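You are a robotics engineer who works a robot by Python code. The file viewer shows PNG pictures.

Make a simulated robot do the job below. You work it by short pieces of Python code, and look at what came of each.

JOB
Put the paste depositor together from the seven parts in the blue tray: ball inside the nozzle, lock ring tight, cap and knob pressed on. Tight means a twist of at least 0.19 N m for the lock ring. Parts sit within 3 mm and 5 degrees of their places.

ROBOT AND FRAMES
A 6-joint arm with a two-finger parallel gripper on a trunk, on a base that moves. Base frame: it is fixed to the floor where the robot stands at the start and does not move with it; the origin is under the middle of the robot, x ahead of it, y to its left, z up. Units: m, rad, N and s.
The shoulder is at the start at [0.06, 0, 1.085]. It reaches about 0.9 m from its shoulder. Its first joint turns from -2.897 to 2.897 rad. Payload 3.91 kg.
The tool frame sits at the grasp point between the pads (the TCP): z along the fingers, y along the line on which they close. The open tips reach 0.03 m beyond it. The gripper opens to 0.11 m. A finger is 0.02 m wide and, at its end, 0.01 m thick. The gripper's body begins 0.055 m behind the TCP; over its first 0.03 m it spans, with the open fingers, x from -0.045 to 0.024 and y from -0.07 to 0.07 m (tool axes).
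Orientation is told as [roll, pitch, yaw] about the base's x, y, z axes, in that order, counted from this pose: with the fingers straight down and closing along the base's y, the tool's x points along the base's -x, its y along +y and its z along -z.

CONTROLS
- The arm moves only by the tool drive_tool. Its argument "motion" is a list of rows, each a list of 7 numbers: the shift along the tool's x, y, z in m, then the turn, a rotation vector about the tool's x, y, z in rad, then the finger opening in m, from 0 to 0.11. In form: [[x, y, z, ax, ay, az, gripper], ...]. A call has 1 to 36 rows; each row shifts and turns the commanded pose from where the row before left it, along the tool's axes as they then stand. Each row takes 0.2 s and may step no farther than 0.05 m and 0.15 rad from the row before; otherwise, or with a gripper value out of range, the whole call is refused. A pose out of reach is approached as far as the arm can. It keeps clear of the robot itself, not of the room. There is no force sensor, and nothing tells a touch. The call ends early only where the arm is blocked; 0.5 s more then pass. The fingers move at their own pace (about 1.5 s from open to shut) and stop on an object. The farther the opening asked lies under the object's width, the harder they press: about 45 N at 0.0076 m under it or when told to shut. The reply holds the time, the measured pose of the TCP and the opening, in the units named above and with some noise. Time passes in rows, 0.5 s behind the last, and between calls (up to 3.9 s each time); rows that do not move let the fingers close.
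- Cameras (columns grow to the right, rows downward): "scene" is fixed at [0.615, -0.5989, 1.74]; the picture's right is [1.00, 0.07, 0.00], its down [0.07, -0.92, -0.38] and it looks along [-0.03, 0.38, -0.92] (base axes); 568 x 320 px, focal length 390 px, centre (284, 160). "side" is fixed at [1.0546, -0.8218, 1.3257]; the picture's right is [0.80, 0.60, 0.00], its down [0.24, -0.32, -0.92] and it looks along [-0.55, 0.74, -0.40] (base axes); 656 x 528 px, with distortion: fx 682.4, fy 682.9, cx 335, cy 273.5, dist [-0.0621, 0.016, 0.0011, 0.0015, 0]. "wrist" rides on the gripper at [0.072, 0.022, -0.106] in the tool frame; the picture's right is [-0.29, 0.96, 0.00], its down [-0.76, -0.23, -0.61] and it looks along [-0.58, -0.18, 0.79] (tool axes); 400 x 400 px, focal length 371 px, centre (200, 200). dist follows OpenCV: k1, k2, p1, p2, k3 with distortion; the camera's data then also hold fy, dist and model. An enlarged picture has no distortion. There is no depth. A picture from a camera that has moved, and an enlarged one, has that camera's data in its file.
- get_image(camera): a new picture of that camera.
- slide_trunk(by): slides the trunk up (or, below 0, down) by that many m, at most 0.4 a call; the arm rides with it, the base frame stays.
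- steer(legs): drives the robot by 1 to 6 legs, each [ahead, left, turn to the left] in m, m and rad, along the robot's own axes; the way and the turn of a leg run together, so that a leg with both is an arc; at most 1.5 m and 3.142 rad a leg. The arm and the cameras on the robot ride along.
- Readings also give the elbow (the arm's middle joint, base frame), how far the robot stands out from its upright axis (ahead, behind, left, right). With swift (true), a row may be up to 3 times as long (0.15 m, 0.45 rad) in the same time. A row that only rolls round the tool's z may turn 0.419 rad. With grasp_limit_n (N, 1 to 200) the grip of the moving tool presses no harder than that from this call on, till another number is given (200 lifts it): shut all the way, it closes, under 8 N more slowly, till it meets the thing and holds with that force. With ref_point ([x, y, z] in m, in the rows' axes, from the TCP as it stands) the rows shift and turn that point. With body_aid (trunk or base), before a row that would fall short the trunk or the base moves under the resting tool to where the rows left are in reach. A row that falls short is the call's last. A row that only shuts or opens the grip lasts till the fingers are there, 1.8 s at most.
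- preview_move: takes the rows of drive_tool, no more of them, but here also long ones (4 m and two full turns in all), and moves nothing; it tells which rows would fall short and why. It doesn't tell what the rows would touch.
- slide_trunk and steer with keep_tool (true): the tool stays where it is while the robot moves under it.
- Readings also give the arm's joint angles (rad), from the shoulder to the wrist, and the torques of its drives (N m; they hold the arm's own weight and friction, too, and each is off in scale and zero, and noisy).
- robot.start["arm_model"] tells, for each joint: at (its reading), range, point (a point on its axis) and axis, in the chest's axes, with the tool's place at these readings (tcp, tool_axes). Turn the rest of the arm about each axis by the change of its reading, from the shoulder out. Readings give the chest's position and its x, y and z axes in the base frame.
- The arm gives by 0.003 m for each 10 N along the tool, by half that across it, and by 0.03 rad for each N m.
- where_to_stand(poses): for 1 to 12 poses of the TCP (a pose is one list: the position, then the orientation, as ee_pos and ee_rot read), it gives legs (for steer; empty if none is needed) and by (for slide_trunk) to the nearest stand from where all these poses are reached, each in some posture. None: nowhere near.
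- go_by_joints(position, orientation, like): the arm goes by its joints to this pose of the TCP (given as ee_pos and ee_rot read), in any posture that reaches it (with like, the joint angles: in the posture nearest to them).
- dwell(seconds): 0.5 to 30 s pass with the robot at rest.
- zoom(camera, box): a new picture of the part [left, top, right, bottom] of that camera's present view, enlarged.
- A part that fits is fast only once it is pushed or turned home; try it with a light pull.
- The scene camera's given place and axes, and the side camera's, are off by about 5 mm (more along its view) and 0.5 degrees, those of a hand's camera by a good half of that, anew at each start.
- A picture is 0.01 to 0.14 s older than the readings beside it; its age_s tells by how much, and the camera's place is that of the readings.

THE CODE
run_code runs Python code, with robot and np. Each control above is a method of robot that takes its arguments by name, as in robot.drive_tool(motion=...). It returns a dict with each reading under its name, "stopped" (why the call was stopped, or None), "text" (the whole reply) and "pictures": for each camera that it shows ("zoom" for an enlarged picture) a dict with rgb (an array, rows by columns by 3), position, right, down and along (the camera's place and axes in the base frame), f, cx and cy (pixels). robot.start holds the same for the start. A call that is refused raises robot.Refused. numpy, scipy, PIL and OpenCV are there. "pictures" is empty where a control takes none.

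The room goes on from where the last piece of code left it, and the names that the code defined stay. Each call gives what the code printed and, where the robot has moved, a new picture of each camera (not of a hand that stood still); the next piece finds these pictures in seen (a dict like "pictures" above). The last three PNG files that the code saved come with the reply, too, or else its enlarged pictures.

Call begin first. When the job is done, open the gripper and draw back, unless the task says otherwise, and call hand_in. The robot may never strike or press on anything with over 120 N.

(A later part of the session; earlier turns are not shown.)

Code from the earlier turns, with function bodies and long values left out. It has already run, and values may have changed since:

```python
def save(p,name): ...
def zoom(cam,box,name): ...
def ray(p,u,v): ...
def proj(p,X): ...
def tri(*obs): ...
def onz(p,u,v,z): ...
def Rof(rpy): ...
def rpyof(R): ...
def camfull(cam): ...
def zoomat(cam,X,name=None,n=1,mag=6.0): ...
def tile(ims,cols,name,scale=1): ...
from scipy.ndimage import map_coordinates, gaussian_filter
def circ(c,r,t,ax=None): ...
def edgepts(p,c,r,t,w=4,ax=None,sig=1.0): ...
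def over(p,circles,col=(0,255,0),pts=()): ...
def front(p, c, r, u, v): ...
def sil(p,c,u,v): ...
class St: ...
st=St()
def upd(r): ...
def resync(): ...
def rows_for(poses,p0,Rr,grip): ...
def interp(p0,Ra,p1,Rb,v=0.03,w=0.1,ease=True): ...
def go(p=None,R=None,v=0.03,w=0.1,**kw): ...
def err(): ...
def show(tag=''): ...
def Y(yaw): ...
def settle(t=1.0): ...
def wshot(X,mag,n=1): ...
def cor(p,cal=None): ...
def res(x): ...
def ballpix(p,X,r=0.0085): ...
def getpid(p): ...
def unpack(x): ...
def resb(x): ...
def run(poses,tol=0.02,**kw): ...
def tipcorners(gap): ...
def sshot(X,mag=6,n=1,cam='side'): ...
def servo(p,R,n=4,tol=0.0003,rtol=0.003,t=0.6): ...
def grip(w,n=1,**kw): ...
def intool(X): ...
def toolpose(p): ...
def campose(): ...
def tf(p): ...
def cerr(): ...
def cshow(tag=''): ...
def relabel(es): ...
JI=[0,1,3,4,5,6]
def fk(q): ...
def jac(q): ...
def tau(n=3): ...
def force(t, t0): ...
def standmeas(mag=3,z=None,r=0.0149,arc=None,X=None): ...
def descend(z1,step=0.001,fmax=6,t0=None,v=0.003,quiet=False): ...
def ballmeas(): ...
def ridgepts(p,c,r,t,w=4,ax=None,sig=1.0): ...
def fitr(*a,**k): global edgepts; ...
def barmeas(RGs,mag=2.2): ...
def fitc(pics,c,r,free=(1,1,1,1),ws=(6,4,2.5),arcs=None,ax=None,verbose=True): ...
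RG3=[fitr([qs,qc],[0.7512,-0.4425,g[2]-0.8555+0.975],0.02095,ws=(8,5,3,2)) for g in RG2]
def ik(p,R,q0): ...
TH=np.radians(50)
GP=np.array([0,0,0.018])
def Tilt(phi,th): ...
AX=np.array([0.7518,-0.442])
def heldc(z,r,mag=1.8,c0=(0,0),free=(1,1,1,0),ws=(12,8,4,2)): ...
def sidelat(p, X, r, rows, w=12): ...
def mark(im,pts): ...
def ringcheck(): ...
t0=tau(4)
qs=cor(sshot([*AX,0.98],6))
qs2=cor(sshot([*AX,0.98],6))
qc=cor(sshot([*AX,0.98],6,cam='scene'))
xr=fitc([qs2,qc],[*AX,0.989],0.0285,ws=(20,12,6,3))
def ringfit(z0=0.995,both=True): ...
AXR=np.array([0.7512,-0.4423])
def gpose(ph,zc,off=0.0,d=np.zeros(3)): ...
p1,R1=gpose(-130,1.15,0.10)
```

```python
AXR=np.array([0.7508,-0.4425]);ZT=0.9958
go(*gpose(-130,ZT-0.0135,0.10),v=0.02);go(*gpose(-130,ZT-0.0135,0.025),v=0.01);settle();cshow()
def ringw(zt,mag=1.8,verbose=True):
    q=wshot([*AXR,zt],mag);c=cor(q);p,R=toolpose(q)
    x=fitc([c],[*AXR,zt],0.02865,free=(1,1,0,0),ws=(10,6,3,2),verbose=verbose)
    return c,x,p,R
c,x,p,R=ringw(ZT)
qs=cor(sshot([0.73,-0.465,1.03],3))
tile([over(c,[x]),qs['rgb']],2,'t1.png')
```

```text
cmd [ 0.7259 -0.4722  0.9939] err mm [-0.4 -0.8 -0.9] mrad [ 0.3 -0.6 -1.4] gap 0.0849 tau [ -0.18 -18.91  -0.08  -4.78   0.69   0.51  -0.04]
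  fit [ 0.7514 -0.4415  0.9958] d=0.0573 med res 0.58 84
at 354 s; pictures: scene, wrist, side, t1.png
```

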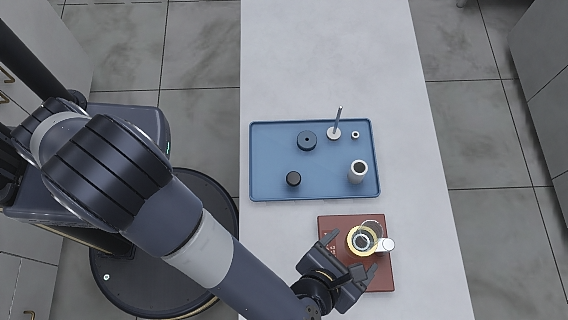

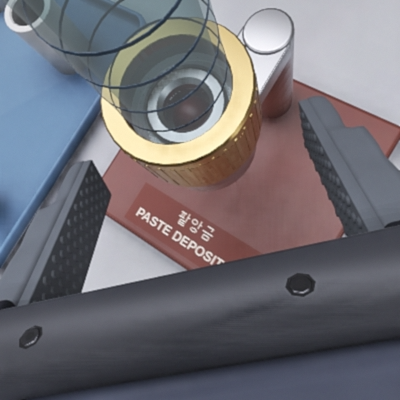

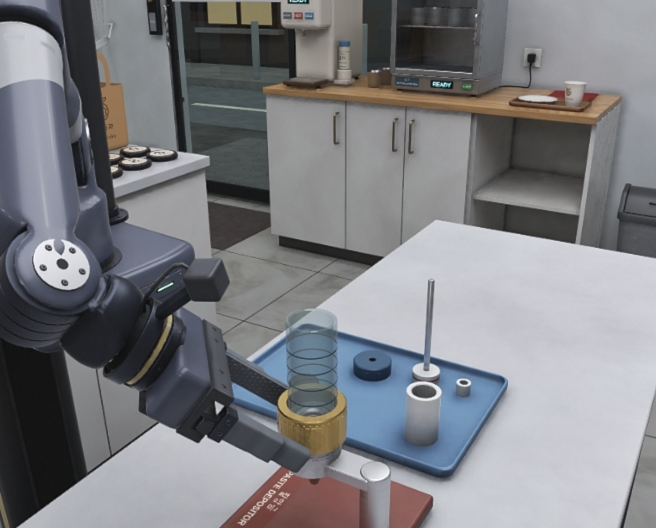

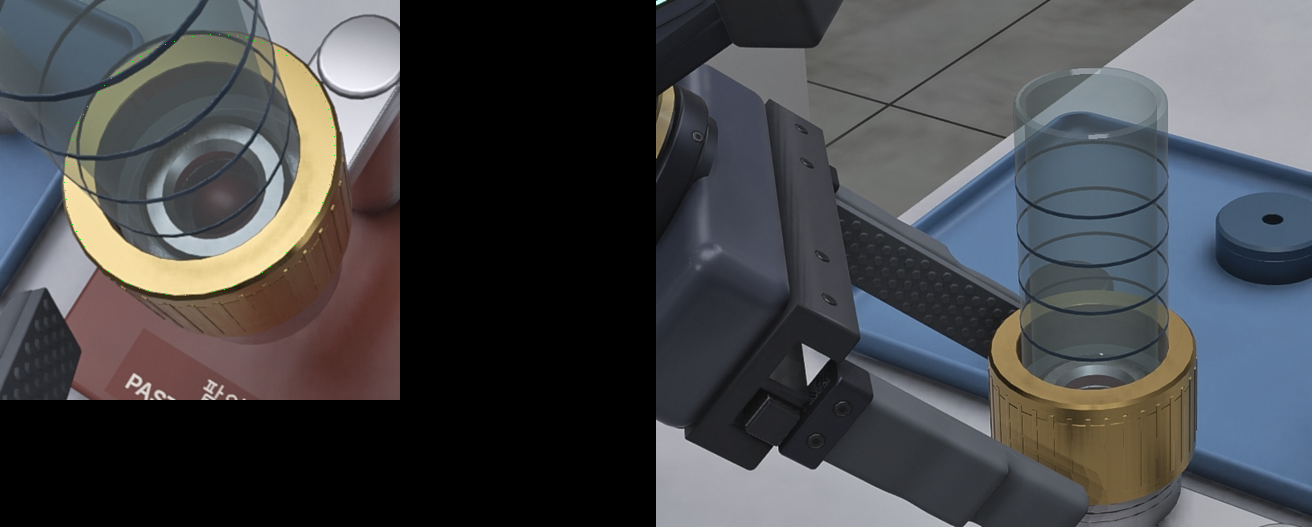

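```python
def arc(ph0,ph1,z0,z1,dfun=lambda ph:np.zeros(3),step=5.0):
    n=max(1,int(np.ceil(abs(ph1-ph0)/step)))
    return [gpose(ph0+(ph1-ph0)*a,z0+(z1-z0)*a,0,dfun(ph0+(ph1-ph0)*a)) for a in np.arange(1,n+1)/n]
zc=ZT-0.0135
go(*gpose(-130,zc),v=0.005);run(arc(-130,-80,zc,zc))
DRY=[];ph=-80;ims=[]
for ph1 in range(-85,-176,-15):
    run(arc(ph,ph1,zc,zc));ph=ph1;tq=tau(4)
    c,x,p,R=ringw(ZT,verbose=False);e=x[:3]-p-R@GP
    ce=cerr()
    DRY.append((ph,e,tq));print(ph,'ring-grasp mm',(e*1e3).round(2),'rot err',(ce[1]*1e3).round(1),'tau',tq[JI].round(2),st.q[JI]);ims.append(over(c,[x]))
tile(ims,4,'t1.png')
```

```text
-85 ring-grasp mm [ 0.94  1.14 15.46] rot err [0.7 2.7 3. ] tau [ -0.25 -22.92  -5.91   0.72   0.59  -0.06] [0.466 1.222 0.728 0.716 1.712 0.923]
-100 ring-grasp mm [ 1.03  1.42 14.14] rot err [ 4.4 -0.6  3. ] tau [ -0.24 -21.6   -5.56   0.77   0.56  -0.05] [0.499 1.11  0.963 0.819 1.482 0.983]
-115 ring-grasp mm [ 0.9   1.48 13.83] rot err [ 4.3  1.5 -4.7] tau [ -0.25 -20.19  -5.24   0.75   0.53  -0.05] [0.515 1.007 1.182 0.942 1.244 1.035]
-130 ring-grasp mm [ 1.95  2.38 13.67] rot err [4.9 4.4 1.3] tau [ -0.21 -18.84  -5.06   0.68   0.5   -0.06] [0.513 0.92  1.368 1.091 1.018 1.063]
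-145 ring-grasp mm [ 1.24  2.35 15.15] rot err [ 0.1 -0.3  0.3] tau [ -0.24 -17.65  -4.72   0.57   0.51  -0.05] [0.482 0.843 1.534 1.299 0.787 1.051]
-160 ring-grasp mm [ 1.97  1.76 13.75] rot err [3.5 0.6 0. ] tau [ -0.24 -16.65  -4.52   0.4    0.55  -0.06] [0.422 0.782 1.669 1.593 0.567 0.986]
-175 ring-grasp mm [ 2.4   0.64 12.39] rot err [0.5 3.  0.9] tau [ -0.16 -15.88  -4.43   0.22   0.71  -0.05] [0.33  0.742 1.758 2.077 0.367 0.756]
at 379 s; pictures: scene, wrist, side, t1.png
```

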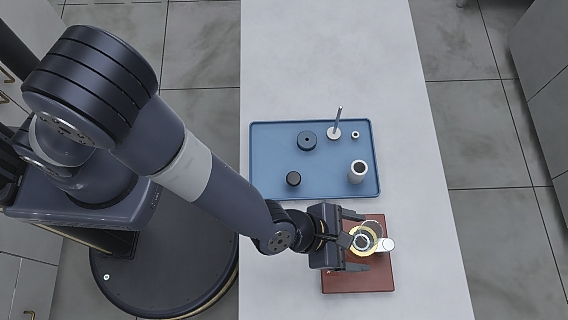

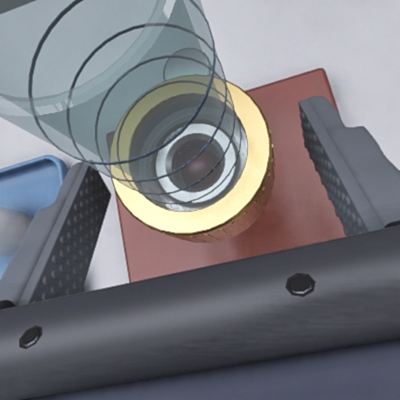

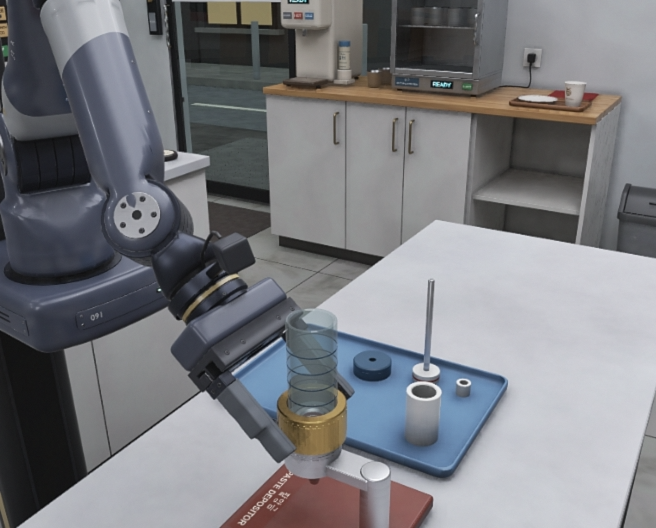

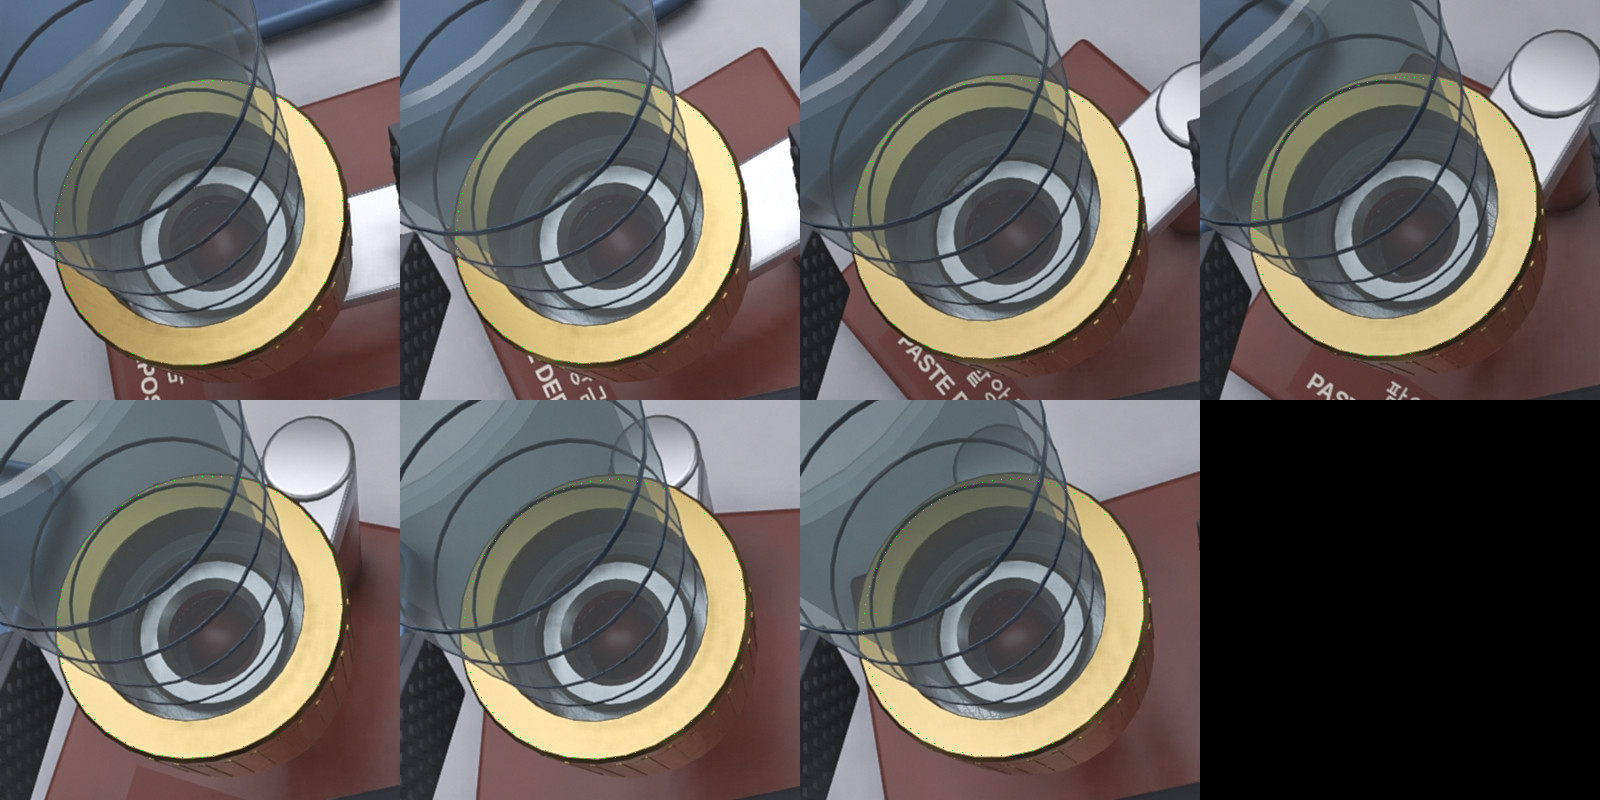

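```python
PH=np.array([d[0] for d in DRY],float);E=np.array([d[1][:2] for d in DRY]);TQ=np.array([d[2] for d in DRY])
cf=[np.polyfit(PH+130,E[:,k],2) for k in range(2)]
def dfun(ph):
    d=np.array([np.polyval(cf[0],ph+130),np.polyval(cf[1],ph+130),0.0]);return d+Tilt(np.radians(ph),TH)@[0,0.0003,0]
ct=[np.polyfit(PH+130,TQ[:,k],3) for k in range(7)]
def tbase(ph): return np.array([np.polyval(c,ph+130) for c in ct])
def wrench(tq,ph):
    # wrench that the tool puts on the ring, about the grasp point
    p,R,ps,axs=fk(st.q);c=p+R@GP
    J=np.vstack([np.cross(axs,c-ps).T,axs.T]);sg=np.array([0.07,0.1,0.07,0.015,0.015,0.015])
    pri=np.array([10,10,10,0.25,0.25,1.0])
    A=np.vstack([J.T/sg[:,None],np.diag(1/pri)]);b=np.r_[(tq-tbase(ph))[JI]/sg,np.zeros(6)]
    return np.linalg.lstsq(A,b,rcond=None)[0]
def ringz(z0):
    qs=cor(sshot([*AXR,0.98],6))
    x=fitc([qs],[*AXR,z0],0.02865,free=(0,0,1,0),ws=(5,3,2),verbose=False,arcs=[np.radians(np.linspace(-120,30,70))]);return qs,x[2]
def backswing(zc0,zc1,ph0=-175):
    grip(0.075);run(arc(ph0,-80,zc0,zc1,dfun,6.5)+arc(-80,-85,zc1,zc1,dfun));settle(0.5)
def close(f):
    grip(0.066);grip(0.0,1,grasp_limit_n=7);settle(0.5);grip(0.0,1,grasp_limit_n=f);settle(0.5)
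backswing(zc,zc);print('open',wrench(tau(3),-85).round(2))
close(20);print('closed',wrench(tau(3),-85).round(2),st.gap)
z=zc-0.0007;go(*gpose(-85,z,0,dfun(-85)));ph=-85;ims=[]
for ph1 in range(-100,-176,-15):
    z1=z-0.003*15/360;run(arc(ph,ph1,z,z1,dfun,4));ph=ph1;z=z1
    w=wrench(tau(3),ph);ce=cerr();qs,zr=ringz(ZT);print(ph,'w',w.round(2),'err',(ce[0]*1e3).round(1),(ce[1]*1e3).round(0),'ring top %.4f'%zr);ims.append(qs['rgb'])
    if abs(w[5])>0.5 or np.linalg.norm(w[:3])>15: break
tile(ims,3,'t1.png')
```

```text
open [-0.18  0.06  0.17 -0.02 -0.02 -0.04]
closed [ 0.17  2.7   1.15 -0.14  0.02 -0.09] 0.0591
-100 w [-1.59  1.9  -2.65  0.05 -0.05 -0.02] err [-1.4 -1.9 -0.7] [ 0. -0. -6.] ring top 0.9957
-115 w [ 0.47  3.06 -2.18 -0.11 -0.01 -0.14] err [-2.  -2.9 -0.6] [-1.  2. -3.] ring top 0.9956
-130 w [ 2.52  3.08 -1.85 -0.05 -0.1  -0.16] err [-2.1 -3.1 -0.8] [ 1. -0. -1.] ring top 0.9954
-145 w [ 0.65  2.58 -2.16  0.   -0.1  -0.03] err [-3.5 -2.3 -0.7] [ 2.  1. -6.] ring top 0.9953
-160 w [ 2.67  1.47 -2.01 -0.06  0.07 -0.09] err [-2.7 -1.5 -0.2] [ 3.  0. -0.] ring top 0.9951
-175 w [ 3.11 -0.24 -1.81 -0.15  0.14 -0.21] err [-3.8 -0.2 -0.9] [ 1. -2.  0.] ring top 0.9950
at 407 s; pictures: scene, wrist, side, t1.png
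```

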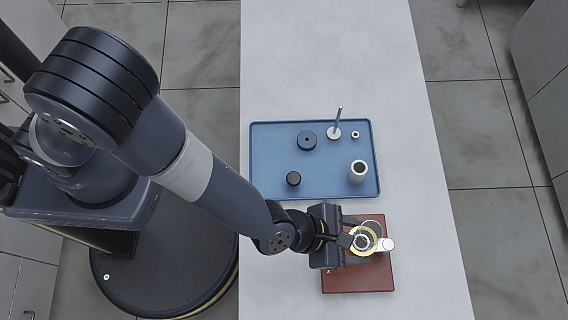

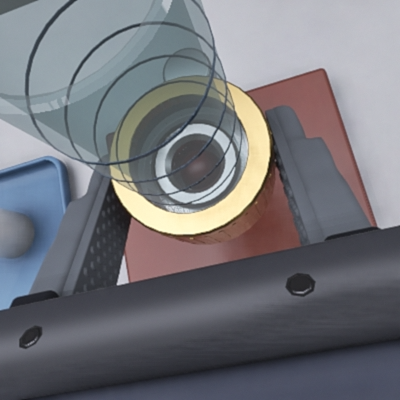

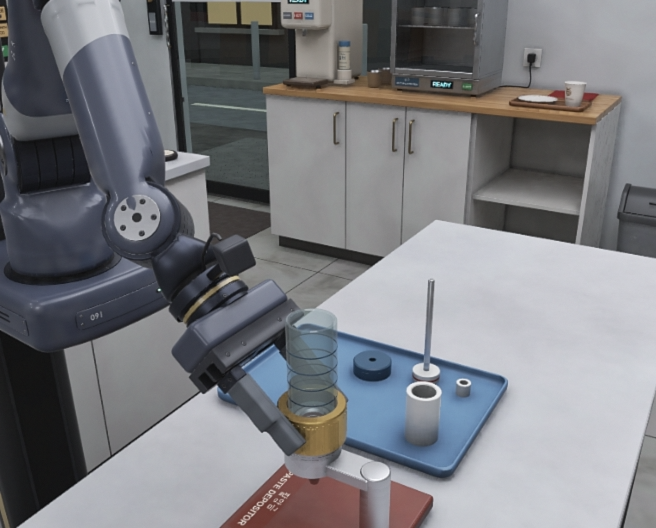

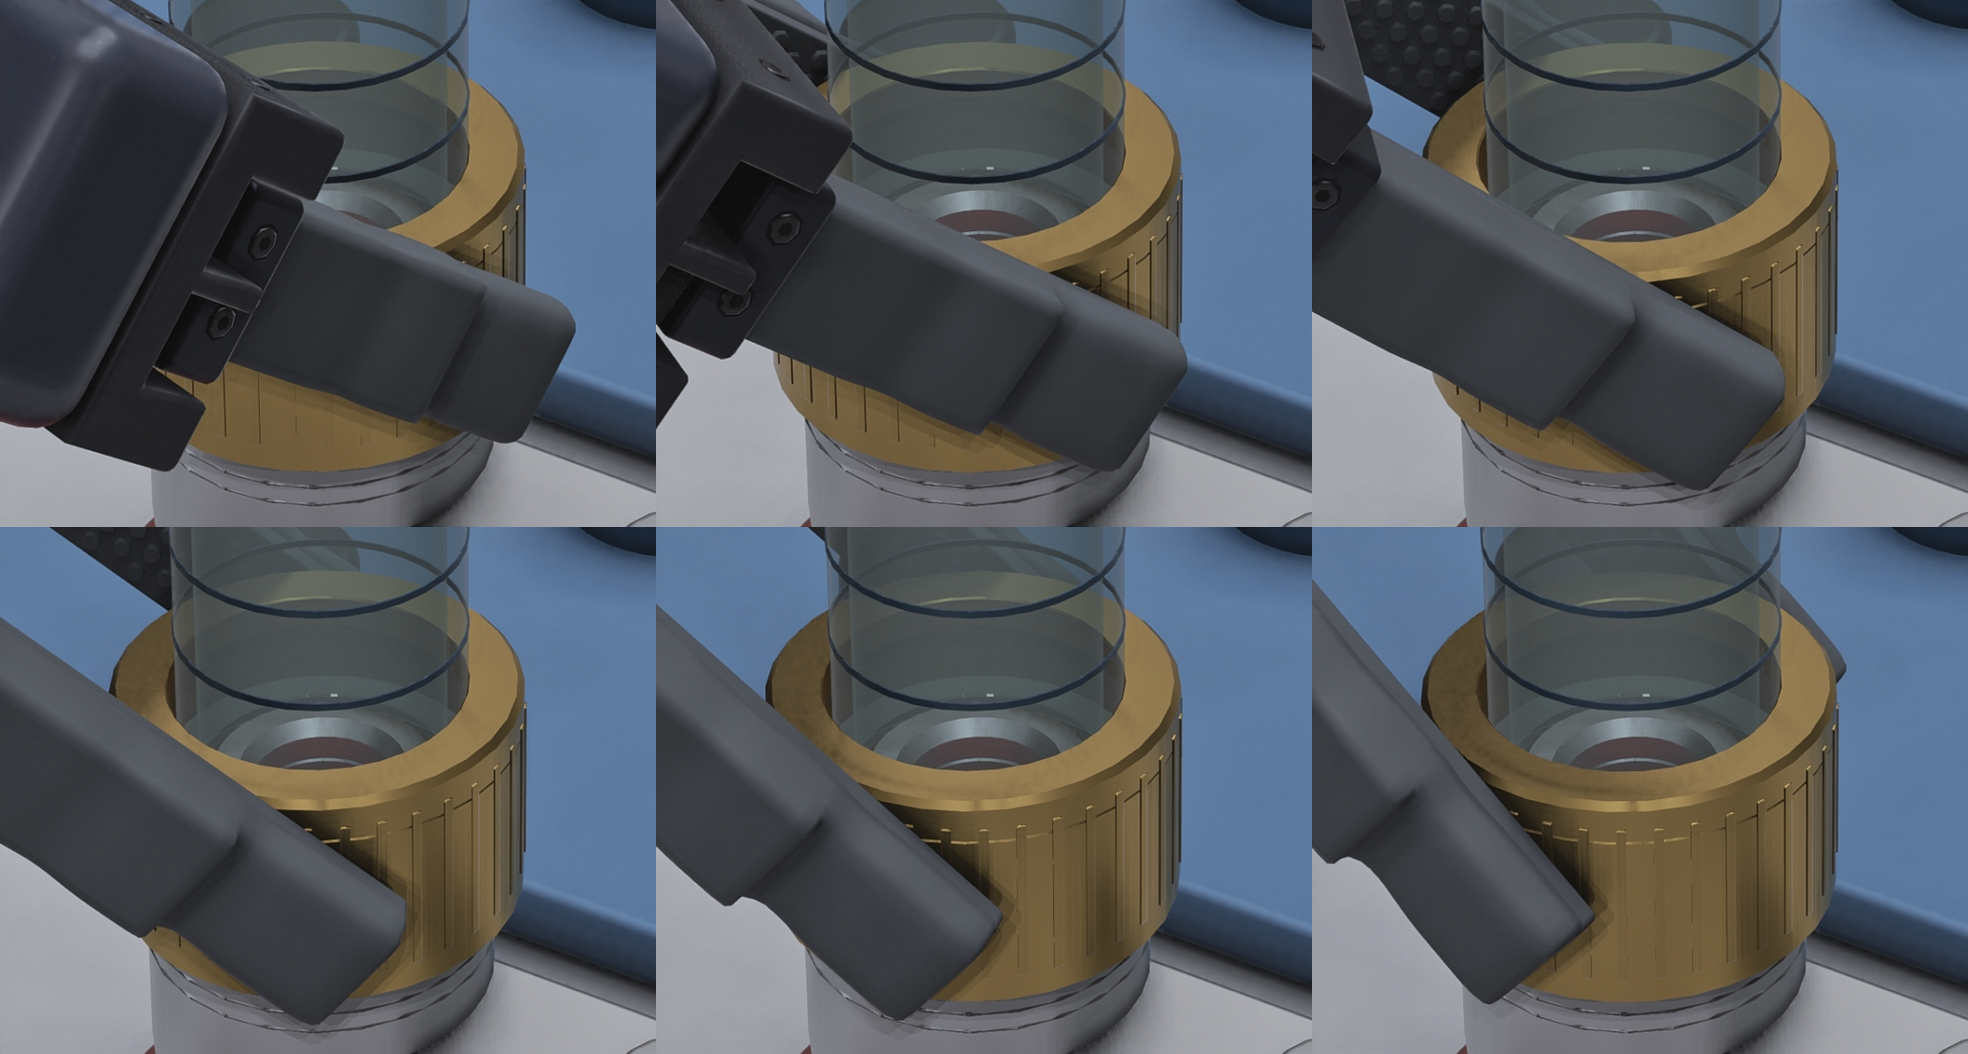

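```python
cf[0][-1]-=0.0002;cf[1][-1]-=0.0003
ZT=0.9950;TOT=90;LOG=[]
def stroke(f=20,mlim=0.36,step=15,verbose=False,n=2):
    global ZT,TOT,z,ph
    zc=ZT-0.0135
    backswing(z,zc,ph);close(f)
    z=zc-0.0005;go(*gpose(-85,z,0,dfun(-85)));ph=-85;ws=[];hit=False
    while ph>-175:
        ph1=max(-175,ph-step);z1=z-0.0033*(ph-ph1)/360;run(arc(ph,ph1,z,z1,dfun,4));TOT+=ph-ph1;ph=ph1;z=z1
        w=wrench(tau(n),ph);ws.append(w);LOG.append((TOT,ph,w))
        if verbose: print(TOT,ph,w.round(2))
        if -w[5]>mlim or np.linalg.norm(w[:3])>15: hit=True;break
    qs,zr=ringz(ZT-0.0007);ws=np.array(ws)
    print('total',TOT,'Mz',ws[:,5].round(2),'Fmean',ws[:,:3].mean(0).round(1),'top %.5f drop %.2f'%(zr,(ZT-zr)*1e3),'HIT' if hit else '')
    drop=ZT-zr;ZT=zr
    return hit or drop<0.0005,qs
for i in range(4):
    stop,qs=stroke()
    if stop: break
save(qs,'t1.png')
```

```text
total 180 Mz [ 0.11  0.04 -0.24 -0.12  0.23  0.13] Fmean [ 0.7  1.2 -0.8] top 0.99428 drop 0.72 
total 270 Mz [-0.18  0.02 -0.2   0.17 -0.22  0.  ] Fmean [-0.2  0.9  1.1] top 0.99354 drop 0.74 
total 360 Mz [-0.22 -0.15 -0.01  0.01 -0.09 -0.34] Fmean [-2.7 -1.4  1.1] top 0.99280 drop 0.74 
total 450 Mz [ 0.11  0.28 -0.17 -0.08 -0.1   0.23] Fmean [-2.1 -0.4 -1.5] top 0.99205 drop 0.75
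at 491 s; pictures: scene, wrist, side, t1.png
```

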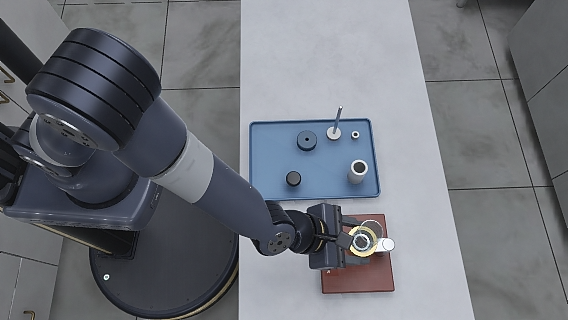

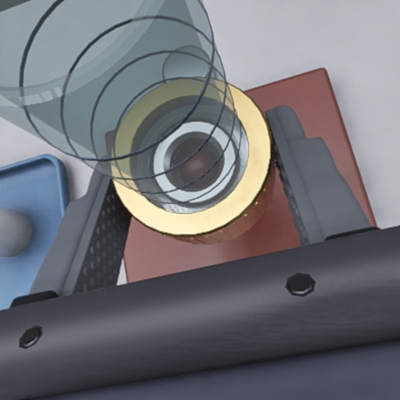

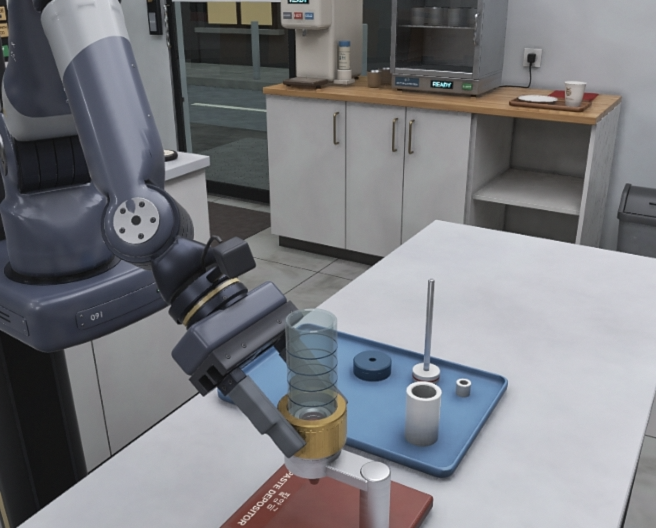

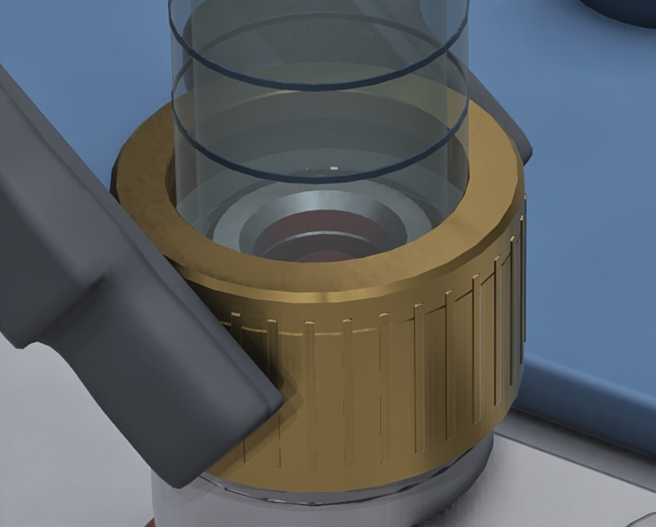

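```python
for l in LOG[-12:]: print(l[0],l[1],l[2].round(2))
a=np.array([upd(robot.dwell(seconds=0.5))['joint torques'] for i in range(12)])
print((a-tbase(ph))[:,JI].round(2));print(np.array([wrench(t,ph) for t in a]).std(0))
for phx in (-90,-130,-175):
    q,e=ik(*gpose(phx,0.98),[0.5,0.92,0,1.37,1.09,1.01,1.06]);p,R,ps,axs=fk(q);c=p+R@GP
    J=np.vstack([np.cross(axs,c-ps).T,axs.T]);sg=np.array([0.07,0.1,0.07,0.015,0.015,0.015])
    Ji=np.linalg.inv(J.T);print(phx,'Mz row',Ji[5].round(2),'sd',np.sqrt(((Ji*sg)**2).sum(1)).round(2))
```

```text
285 -100 [-5.69  0.05  1.58 -0.2  -0.2  -0.22]
300 -115 [-6.06  0.33  1.27 -0.14 -0.11 -0.15]
315 -130 [-3.58 -1.14 -1.8  -0.02  0.07 -0.01]
330 -145 [-0.39 -0.2   1.47 -0.08  0.36  0.01]
345 -160 [ 0.04 -2.59  2.15 -0.03 -0.03 -0.09]
360 -175 [-0.3  -4.94  1.88  0.02 -0.3  -0.34]
375 -100 [-3.17  1.08 -1.11  0.03 -0.02  0.11]
390 -115 [-2.9   0.38 -1.45  0.11  0.1   0.28]
405 -130 [-4.13  1.21 -1.72 -0.06 -0.3  -0.17]
420 -145 [-1.92 -0.57 -2.31  0.18 -0.   -0.08]
435 -160 [-1.77  0.04 -3.25 -0.02 -0.55 -0.1 ]
450 -175 [ 1.28 -4.64  1.04  0.24  0.3   0.23]
[[ 2.15 -0.47 -1.19  0.33 -0.37  0.02]
 [ 2.16 -0.76 -1.1   0.45 -0.51 -0.02]
 [ 2.02 -0.71 -1.08  0.39 -0.51 -0.01]
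 [ 2.19 -0.6  -1.21  0.25 -0.39  0.13]
 [ 1.87 -0.72 -1.13  0.35 -0.62  0.05]
 [ 2.16 -0.65 -1.15  0.28 -0.5   0.11]
 [ 2.22 -0.57 -1.09  0.43 -0.47  0.01]
 [ 1.99 -0.63 -1.12  0.41 -0.5   0.03]
 [ 2.14 -0.56 -1.06  0.36 -0.5   0.05]
 [ 1.88  0.48 -0.27  0.33 -0.52  0.26]
 [ 1.84  0.56 -0.36  0.32 -0.47  0.27]
 [ 1.7   0.55 -0.4   0.45 -0.55  0.18]]
[0.36   0.6215 0.919  0.2604 0.295  0.2415]
-90 Mz row [-0.13  0.44 -0.92 -0.37  0.9  -0.25] sd [0.46 0.26 0.16 0.06 0.07 0.08]
-130 Mz row [ 0.06  0.32 -0.69 -0.68  0.88 -0.04] sd [0.31 0.21 0.2  0.05 0.05 0.06]
-175 Mz row [ 0.39  0.1  -0.24 -2.51  0.65  1.49] sd [0.29 0.21 0.28 0.05 0.09 0.06]
at 497 s; pictures: scene, wrist, side
```

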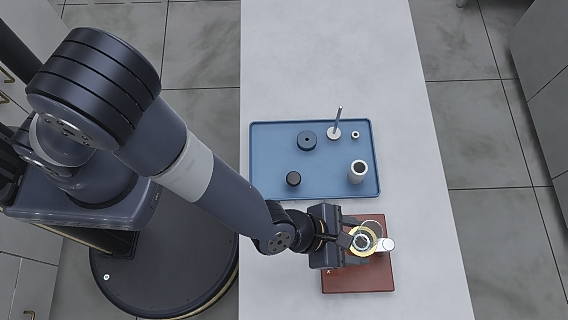

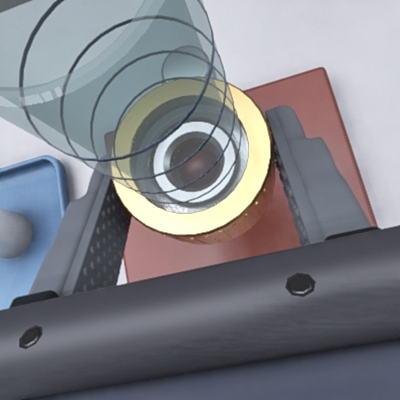

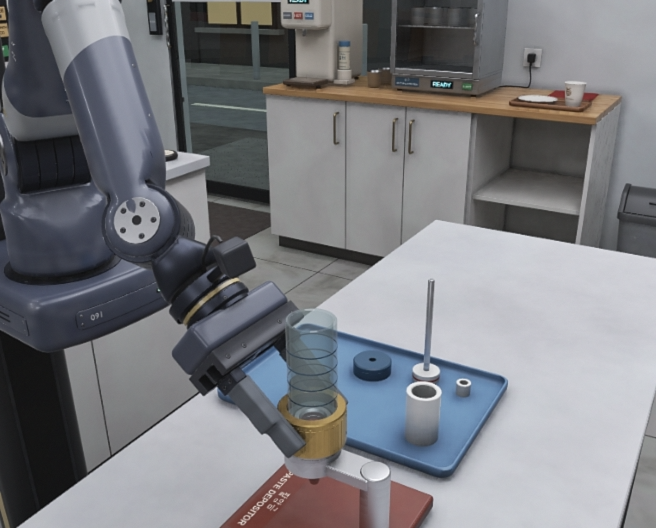

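```python
cf[0][-1]+=0.0002
for i in range(6):
    stop,qs=stroke(f=12,mlim=0.6,step=22.5,n=3)
    if stop: break
save(qs,'t1.png')
```

```text
total 540.0 Mz [-0.08  0.03 -0.09  0.09] Fmean [-0.2  0.9 -1.6] top 0.99131 drop 0.74 
total 630.0 Mz [-0.07 -0.05 -0.08  0.08] Fmean [-2.9 -0.8 -1.5] top 0.99053 drop 0.78 
total 720.0 Mz [-0.18 -0.11 -0.11  0.23] Fmean [-2.7 -0.9 -1.6] top 0.98982 drop 0.71 
total 810.0 Mz [-0.16  0.05  0.11  0.04] Fmean [-4.   0.2 -1.2] top 0.98906 drop 0.76 
total 900.0 Mz [ 0.02 -0.14  0.01  0.09] Fmean [-4.1 -0.1  1.3] top 0.98832 drop 0.74 
total 990.0 Mz [-0.06 -0.07  0.04  0.05] Fmean [-3.5 -0.2 -0.8] top 0.98757 drop 0.75
at 625 s; pictures: scene, wrist, side, t1.png
```

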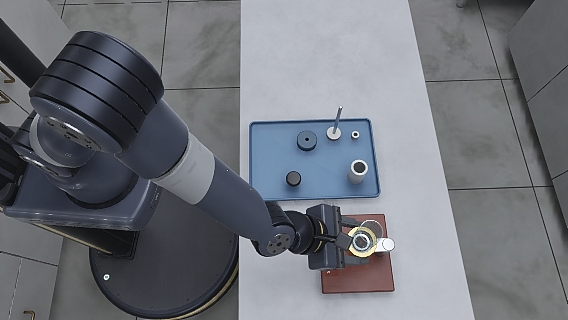

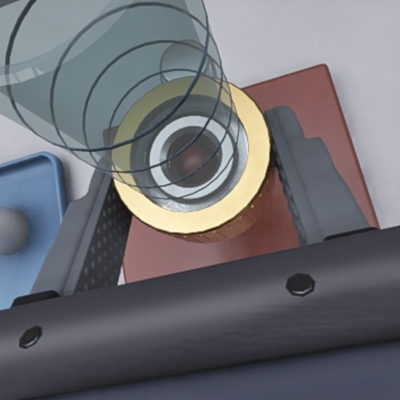

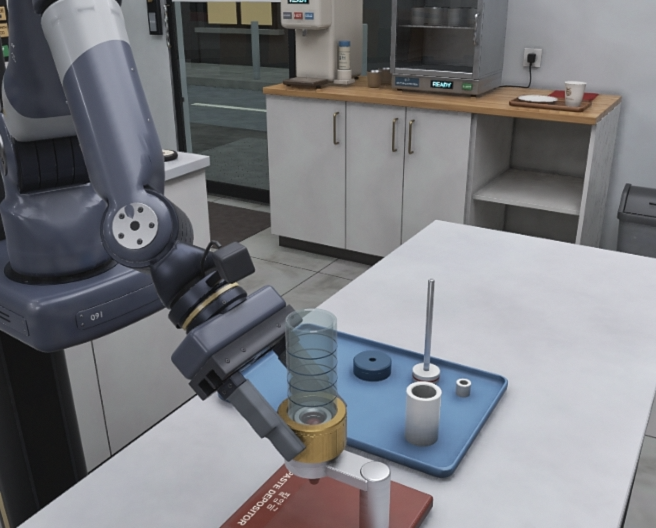

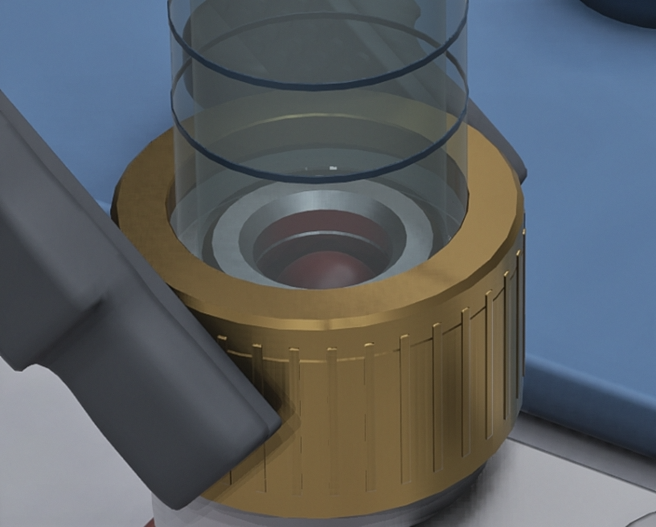

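```python
cf[0][-1]+=0.0004
for i in range(6):
    stop,qs=stroke(f=12,mlim=0.42,step=15,n=3)
    if stop: break
for l in LOG[-8:]: print(l[0],l[1],l[2].round(2))
save(qs,'t1.png')
```

```text
total 1080.0 Mz [-0.   -0.15 -0.11 -0.33 -0.16  0.07] Fmean [-3.1  0.5  1.7] top 0.98687 drop 0.71 
total 1095.0 Mz [-0.59] Fmean [-11.8  -4.6   1. ] top 0.98701 drop -0.14 HIT
990.0 -175 [ 0.51 -3.97 -0.92  0.08  0.09  0.05]
1005.0 -100 [-8.06  1.45  1.55 -0.13 -0.1  -0.  ]
1020.0 -115 [-5.65  4.33  2.07 -0.23 -0.14 -0.15]
1035.0 -130 [-3.71  3.54  0.95 -0.12 -0.07 -0.11]
1050.0 -145 [-1.4   1.13  1.61 -0.27 -0.   -0.33]
1065.0 -160 [-0.86 -2.28  2.22 -0.04 -0.11 -0.16]
1080.0 -175 [ 1.16 -5.41  2.05  0.16  0.17  0.07]
1095.0 -100 [-11.79  -4.55   1.01  -0.14  -0.24  -0.59]
at 661 s; pictures: scene, wrist, side, t1.png
```

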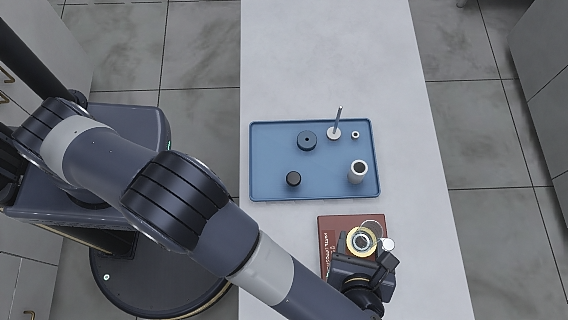

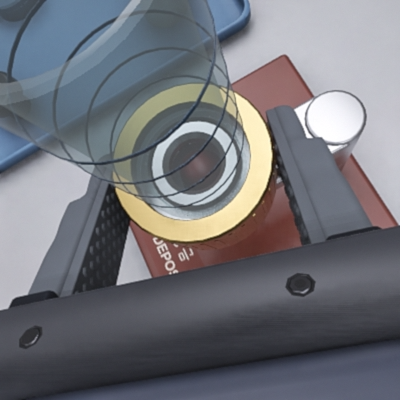

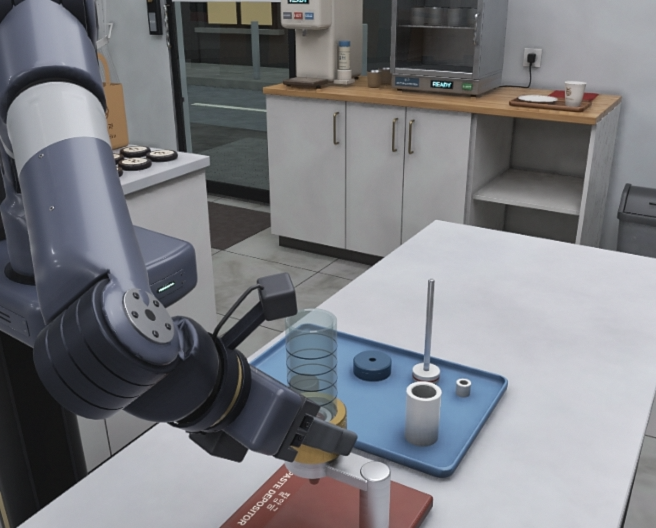

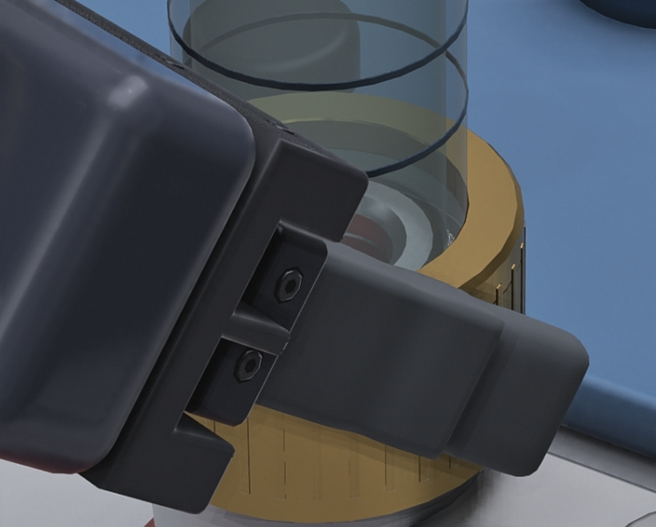

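```python
print(np.array([wrench(tau(1),ph) for i in range(6)]).round(2))
grip(0.075);settle();print('open',wrench(tau(4),ph).round(2));cshow()
ZT=0.9868;zc=ZT-0.0135
run(arc(ph,-95,z,zc,dfun));ph=-95;DRY=[];ims=[]
for ph1 in range(-100,-176,-15):
    run(arc(ph,ph1,zc,zc,dfun));ph=ph1;tq=tau(6)
    c,x,p,R=ringw(ZT,verbose=False);e=x[:3]-p-R@GP
    ce=cerr()
    DRY.append((ph,e+dfun(ph),tq));print(ph,'ring-grasp mm',(e*1e3).round(2),'rot err',(ce[1]*1e3).round(1),'dtau',(tq-tbase(ph))[JI].round(2));ims.append(over(c,[x]))
z=zc
qs,zr=ringz(ZT);print(zr);save(qs,'t2.png');QREF=qs
tile(ims,3,'t1.png')
```

```text
[[-10.73  -5.34   0.89   0.07   0.08  -0.26]
 [-11.98  -4.62   0.89  -0.09  -0.19  -0.52]
 [-11.06  -5.06   0.84  -0.02  -0.    -0.34]
 [-11.82  -4.49   0.81  -0.07  -0.2   -0.49]
 [-11.4   -5.15   0.81   0.06  -0.11  -0.34]
 [-12.49  -4.29   0.71  -0.14  -0.27  -0.63]]
open [-0.69  0.28  0.25 -0.1  -0.08 -0.14]
 cmd [ 0.7501 -0.4548  0.9843] err mm [-3.7 -2.9  0.5] mrad [2.8 0.5 8.9] gap 0.0754 tau [ -0.2  -21.7   -0.15  -5.5    0.75   0.57  -0.02]
-100 ring-grasp mm [ 2.75  1.18 14.06] rot err [2.9 4.2 8.1] dtau [-0.02 -0.25  0.08 -0.02 -0.02  0.01]
-115 ring-grasp mm [ 2.95  0.96 14.05] rot err [ 9.5  3.5 10.8] dtau [-0.02 -0.17  0.1  -0.02 -0.   -0.  ]
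-130 ring-grasp mm [ 3.13  1.38 14.3 ] rot err [3.4 7.8 4.6] dtau [ 0.03 -0.1   0.06 -0.01 -0.    0.  ]
-145 ring-grasp mm [ 2.06  0.92 12.22] rot err [8.4 2.  6.3] dtau [ 0.07 -0.14  0.15  0.01  0.01 -0.  ]
-160 ring-grasp mm [ 1.72  1.98 13.03] rot err [3.7 2.9 7.7] dtau [ 0.01 -0.16  0.13 -0.   -0.    0.01]
-175 ring-grasp mm [ 2.07  2.54 11.45] rot err [8.3 2.3 4.7] dtau [-0.04 -0.27  0.14 -0.01  0.    0.  ]
0.9868106468515178
at 692 s; pictures: scene, wrist, side, t2.png, t1.png
```

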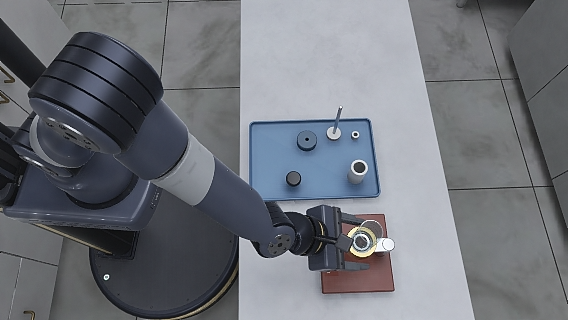

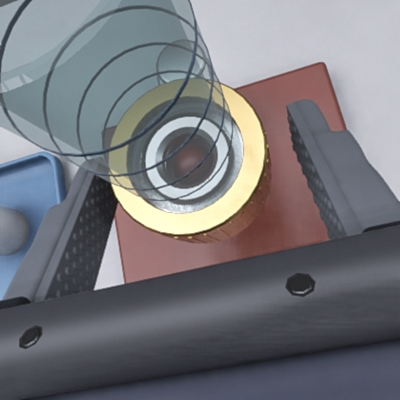

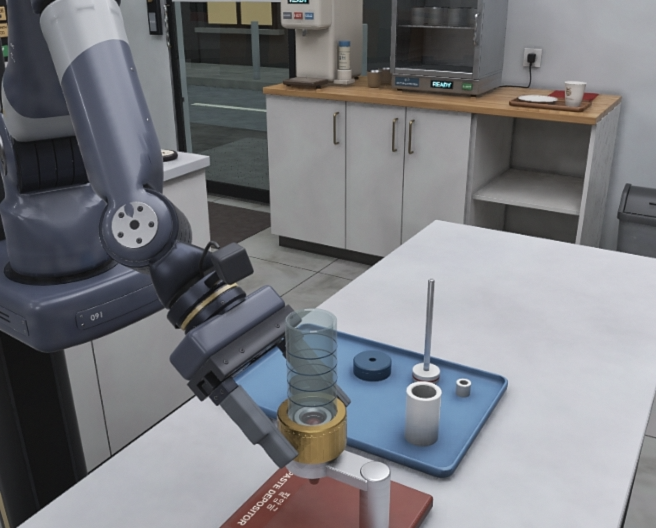

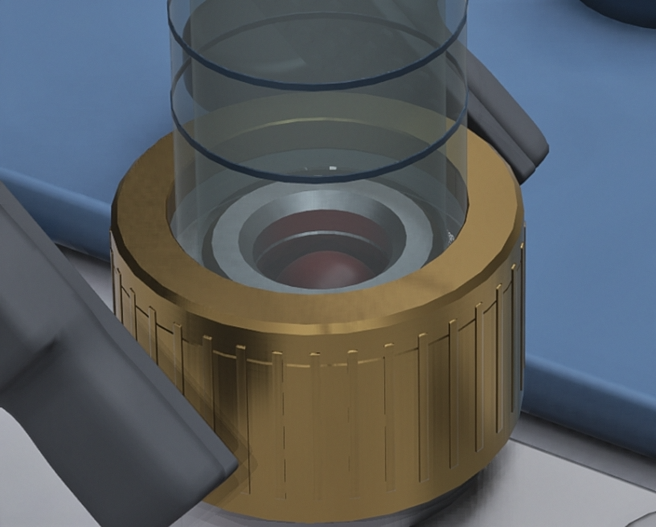

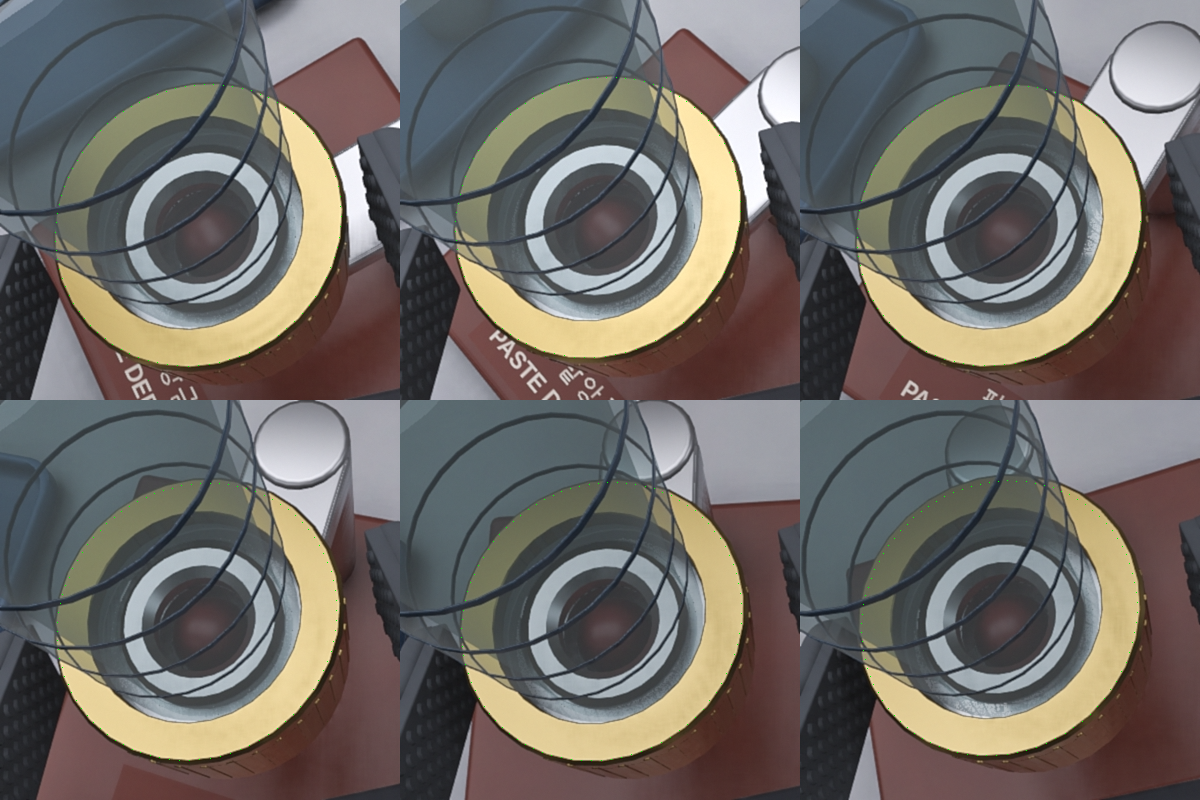

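```python
PH=np.array([d[0] for d in DRY],float);E=np.array([d[1][:2] for d in DRY]);TQ=np.array([d[2] for d in DRY])
cf=[np.polyfit(PH+130,E[:,k],1) for k in range(2)]
ct=[np.polyfit(PH+130,TQ[:,k],3 if k>0 else 1) for k in range(7)]
def knurl(qs,zt,a0=-45,a1=5):
    g=qs['rgb'].astype(float).mean(2);an=np.arange(a0,a1,0.1);prof=0
    for zz in np.arange(0.008,0.024,0.001):
        uv=proj(qs,circ([*AXR,zt-zz],0.0298,np.radians(an)));prof=prof+map_coordinates(g,[uv[:,1]-0.5,uv[:,0]-0.5],order=1)
    d=np.abs(np.gradient(gaussian_filter(prof,1.5)));d=d/ (gaussian_filter(d,50)+1e-6)
    c=(d*np.exp(1j*np.radians(an)*36)).sum();return np.degrees(np.angle(c))/36,abs(c)/d.sum()
print(knurl(QREF,ZT))
run(arc(ph,-130,z,z,dfun));run(arc(-130,-135,z,z,dfun));ph=-135;settle()
print('open',wrench(tau(4),ph).round(2))
close(12);print('closed',wrench(tau(4),ph).round(2),knurl(cor(sshot([*AXR,0.98],6)),ZT))
ims=[]
for k in range(8):
    run(arc(ph,ph-4,z,z,dfun,2));ph-=4
    w=wrench(tau(6),ph);qs=cor(sshot([*AXR,0.98],6));ce=cerr();print(ph,w.round(2),'knurl %.2f %.2f'%knurl(qs,ZT),'lag mrad',(ce[1]*1e3).round(0));ims.append(qs['rgb'][200:,250:])
    if -w[5]>0.8: break
tile(ims,4,'t1.png')
```

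```text
(np.float64(-3.9697342493727223), np.float64(0.5381092954900392))
open [-0.1   0.05  0.33 -0.06  0.03 -0.03]
closed [-0.48 -1.3  -2.39  0.07  0.1   0.05] (np.float64(-4.486394393035088), np.float64(0.2856388550203333))
-139 [-1.88 -1.35 -2.42  0.01 -0.05 -0.54] knurl -4.27 0.31 lag mrad [ 3. -2. 22.]
-143 [-1.72  0.36 -2.58 -0.1   0.12 -0.39] knurl -4.23 0.34 lag mrad [ 3. -4. 13.]
-147 [-2.79  1.94  0.2   0.03  0.12 -0.47] knurl -3.98 0.38 lag mrad [ 3. -2. 20.]
-151 [-4.29  2.49 -2.13  0.07 -0.02 -0.32] knurl -4.27 0.38 lag mrad [ 3. -3. 10.]
-155 [-1.38  2.69  0.14  0.14  0.19 -0.16] knurl -4.08 0.45 lag mrad [ 1. -1. 10.]
-159 [-4.16  3.17 -0.4  -0.04 -0.16 -0.45] knurl -4.17 0.46 lag mrad [ 2.  7. 13.]
-163 [-4.91  3.06 -0.15  0.01  0.11 -0.37] knurl -4.01 0.48 lag mrad [ 0.  0. 15.]
-167 [-2.71  2.19 -0.71 -0.06 -0.11 -0.52] knurl -4.00 0.52 lag mrad [-2.  5. 15.]
at 733 s; pictures: scene, wrist, side, t1.png
```

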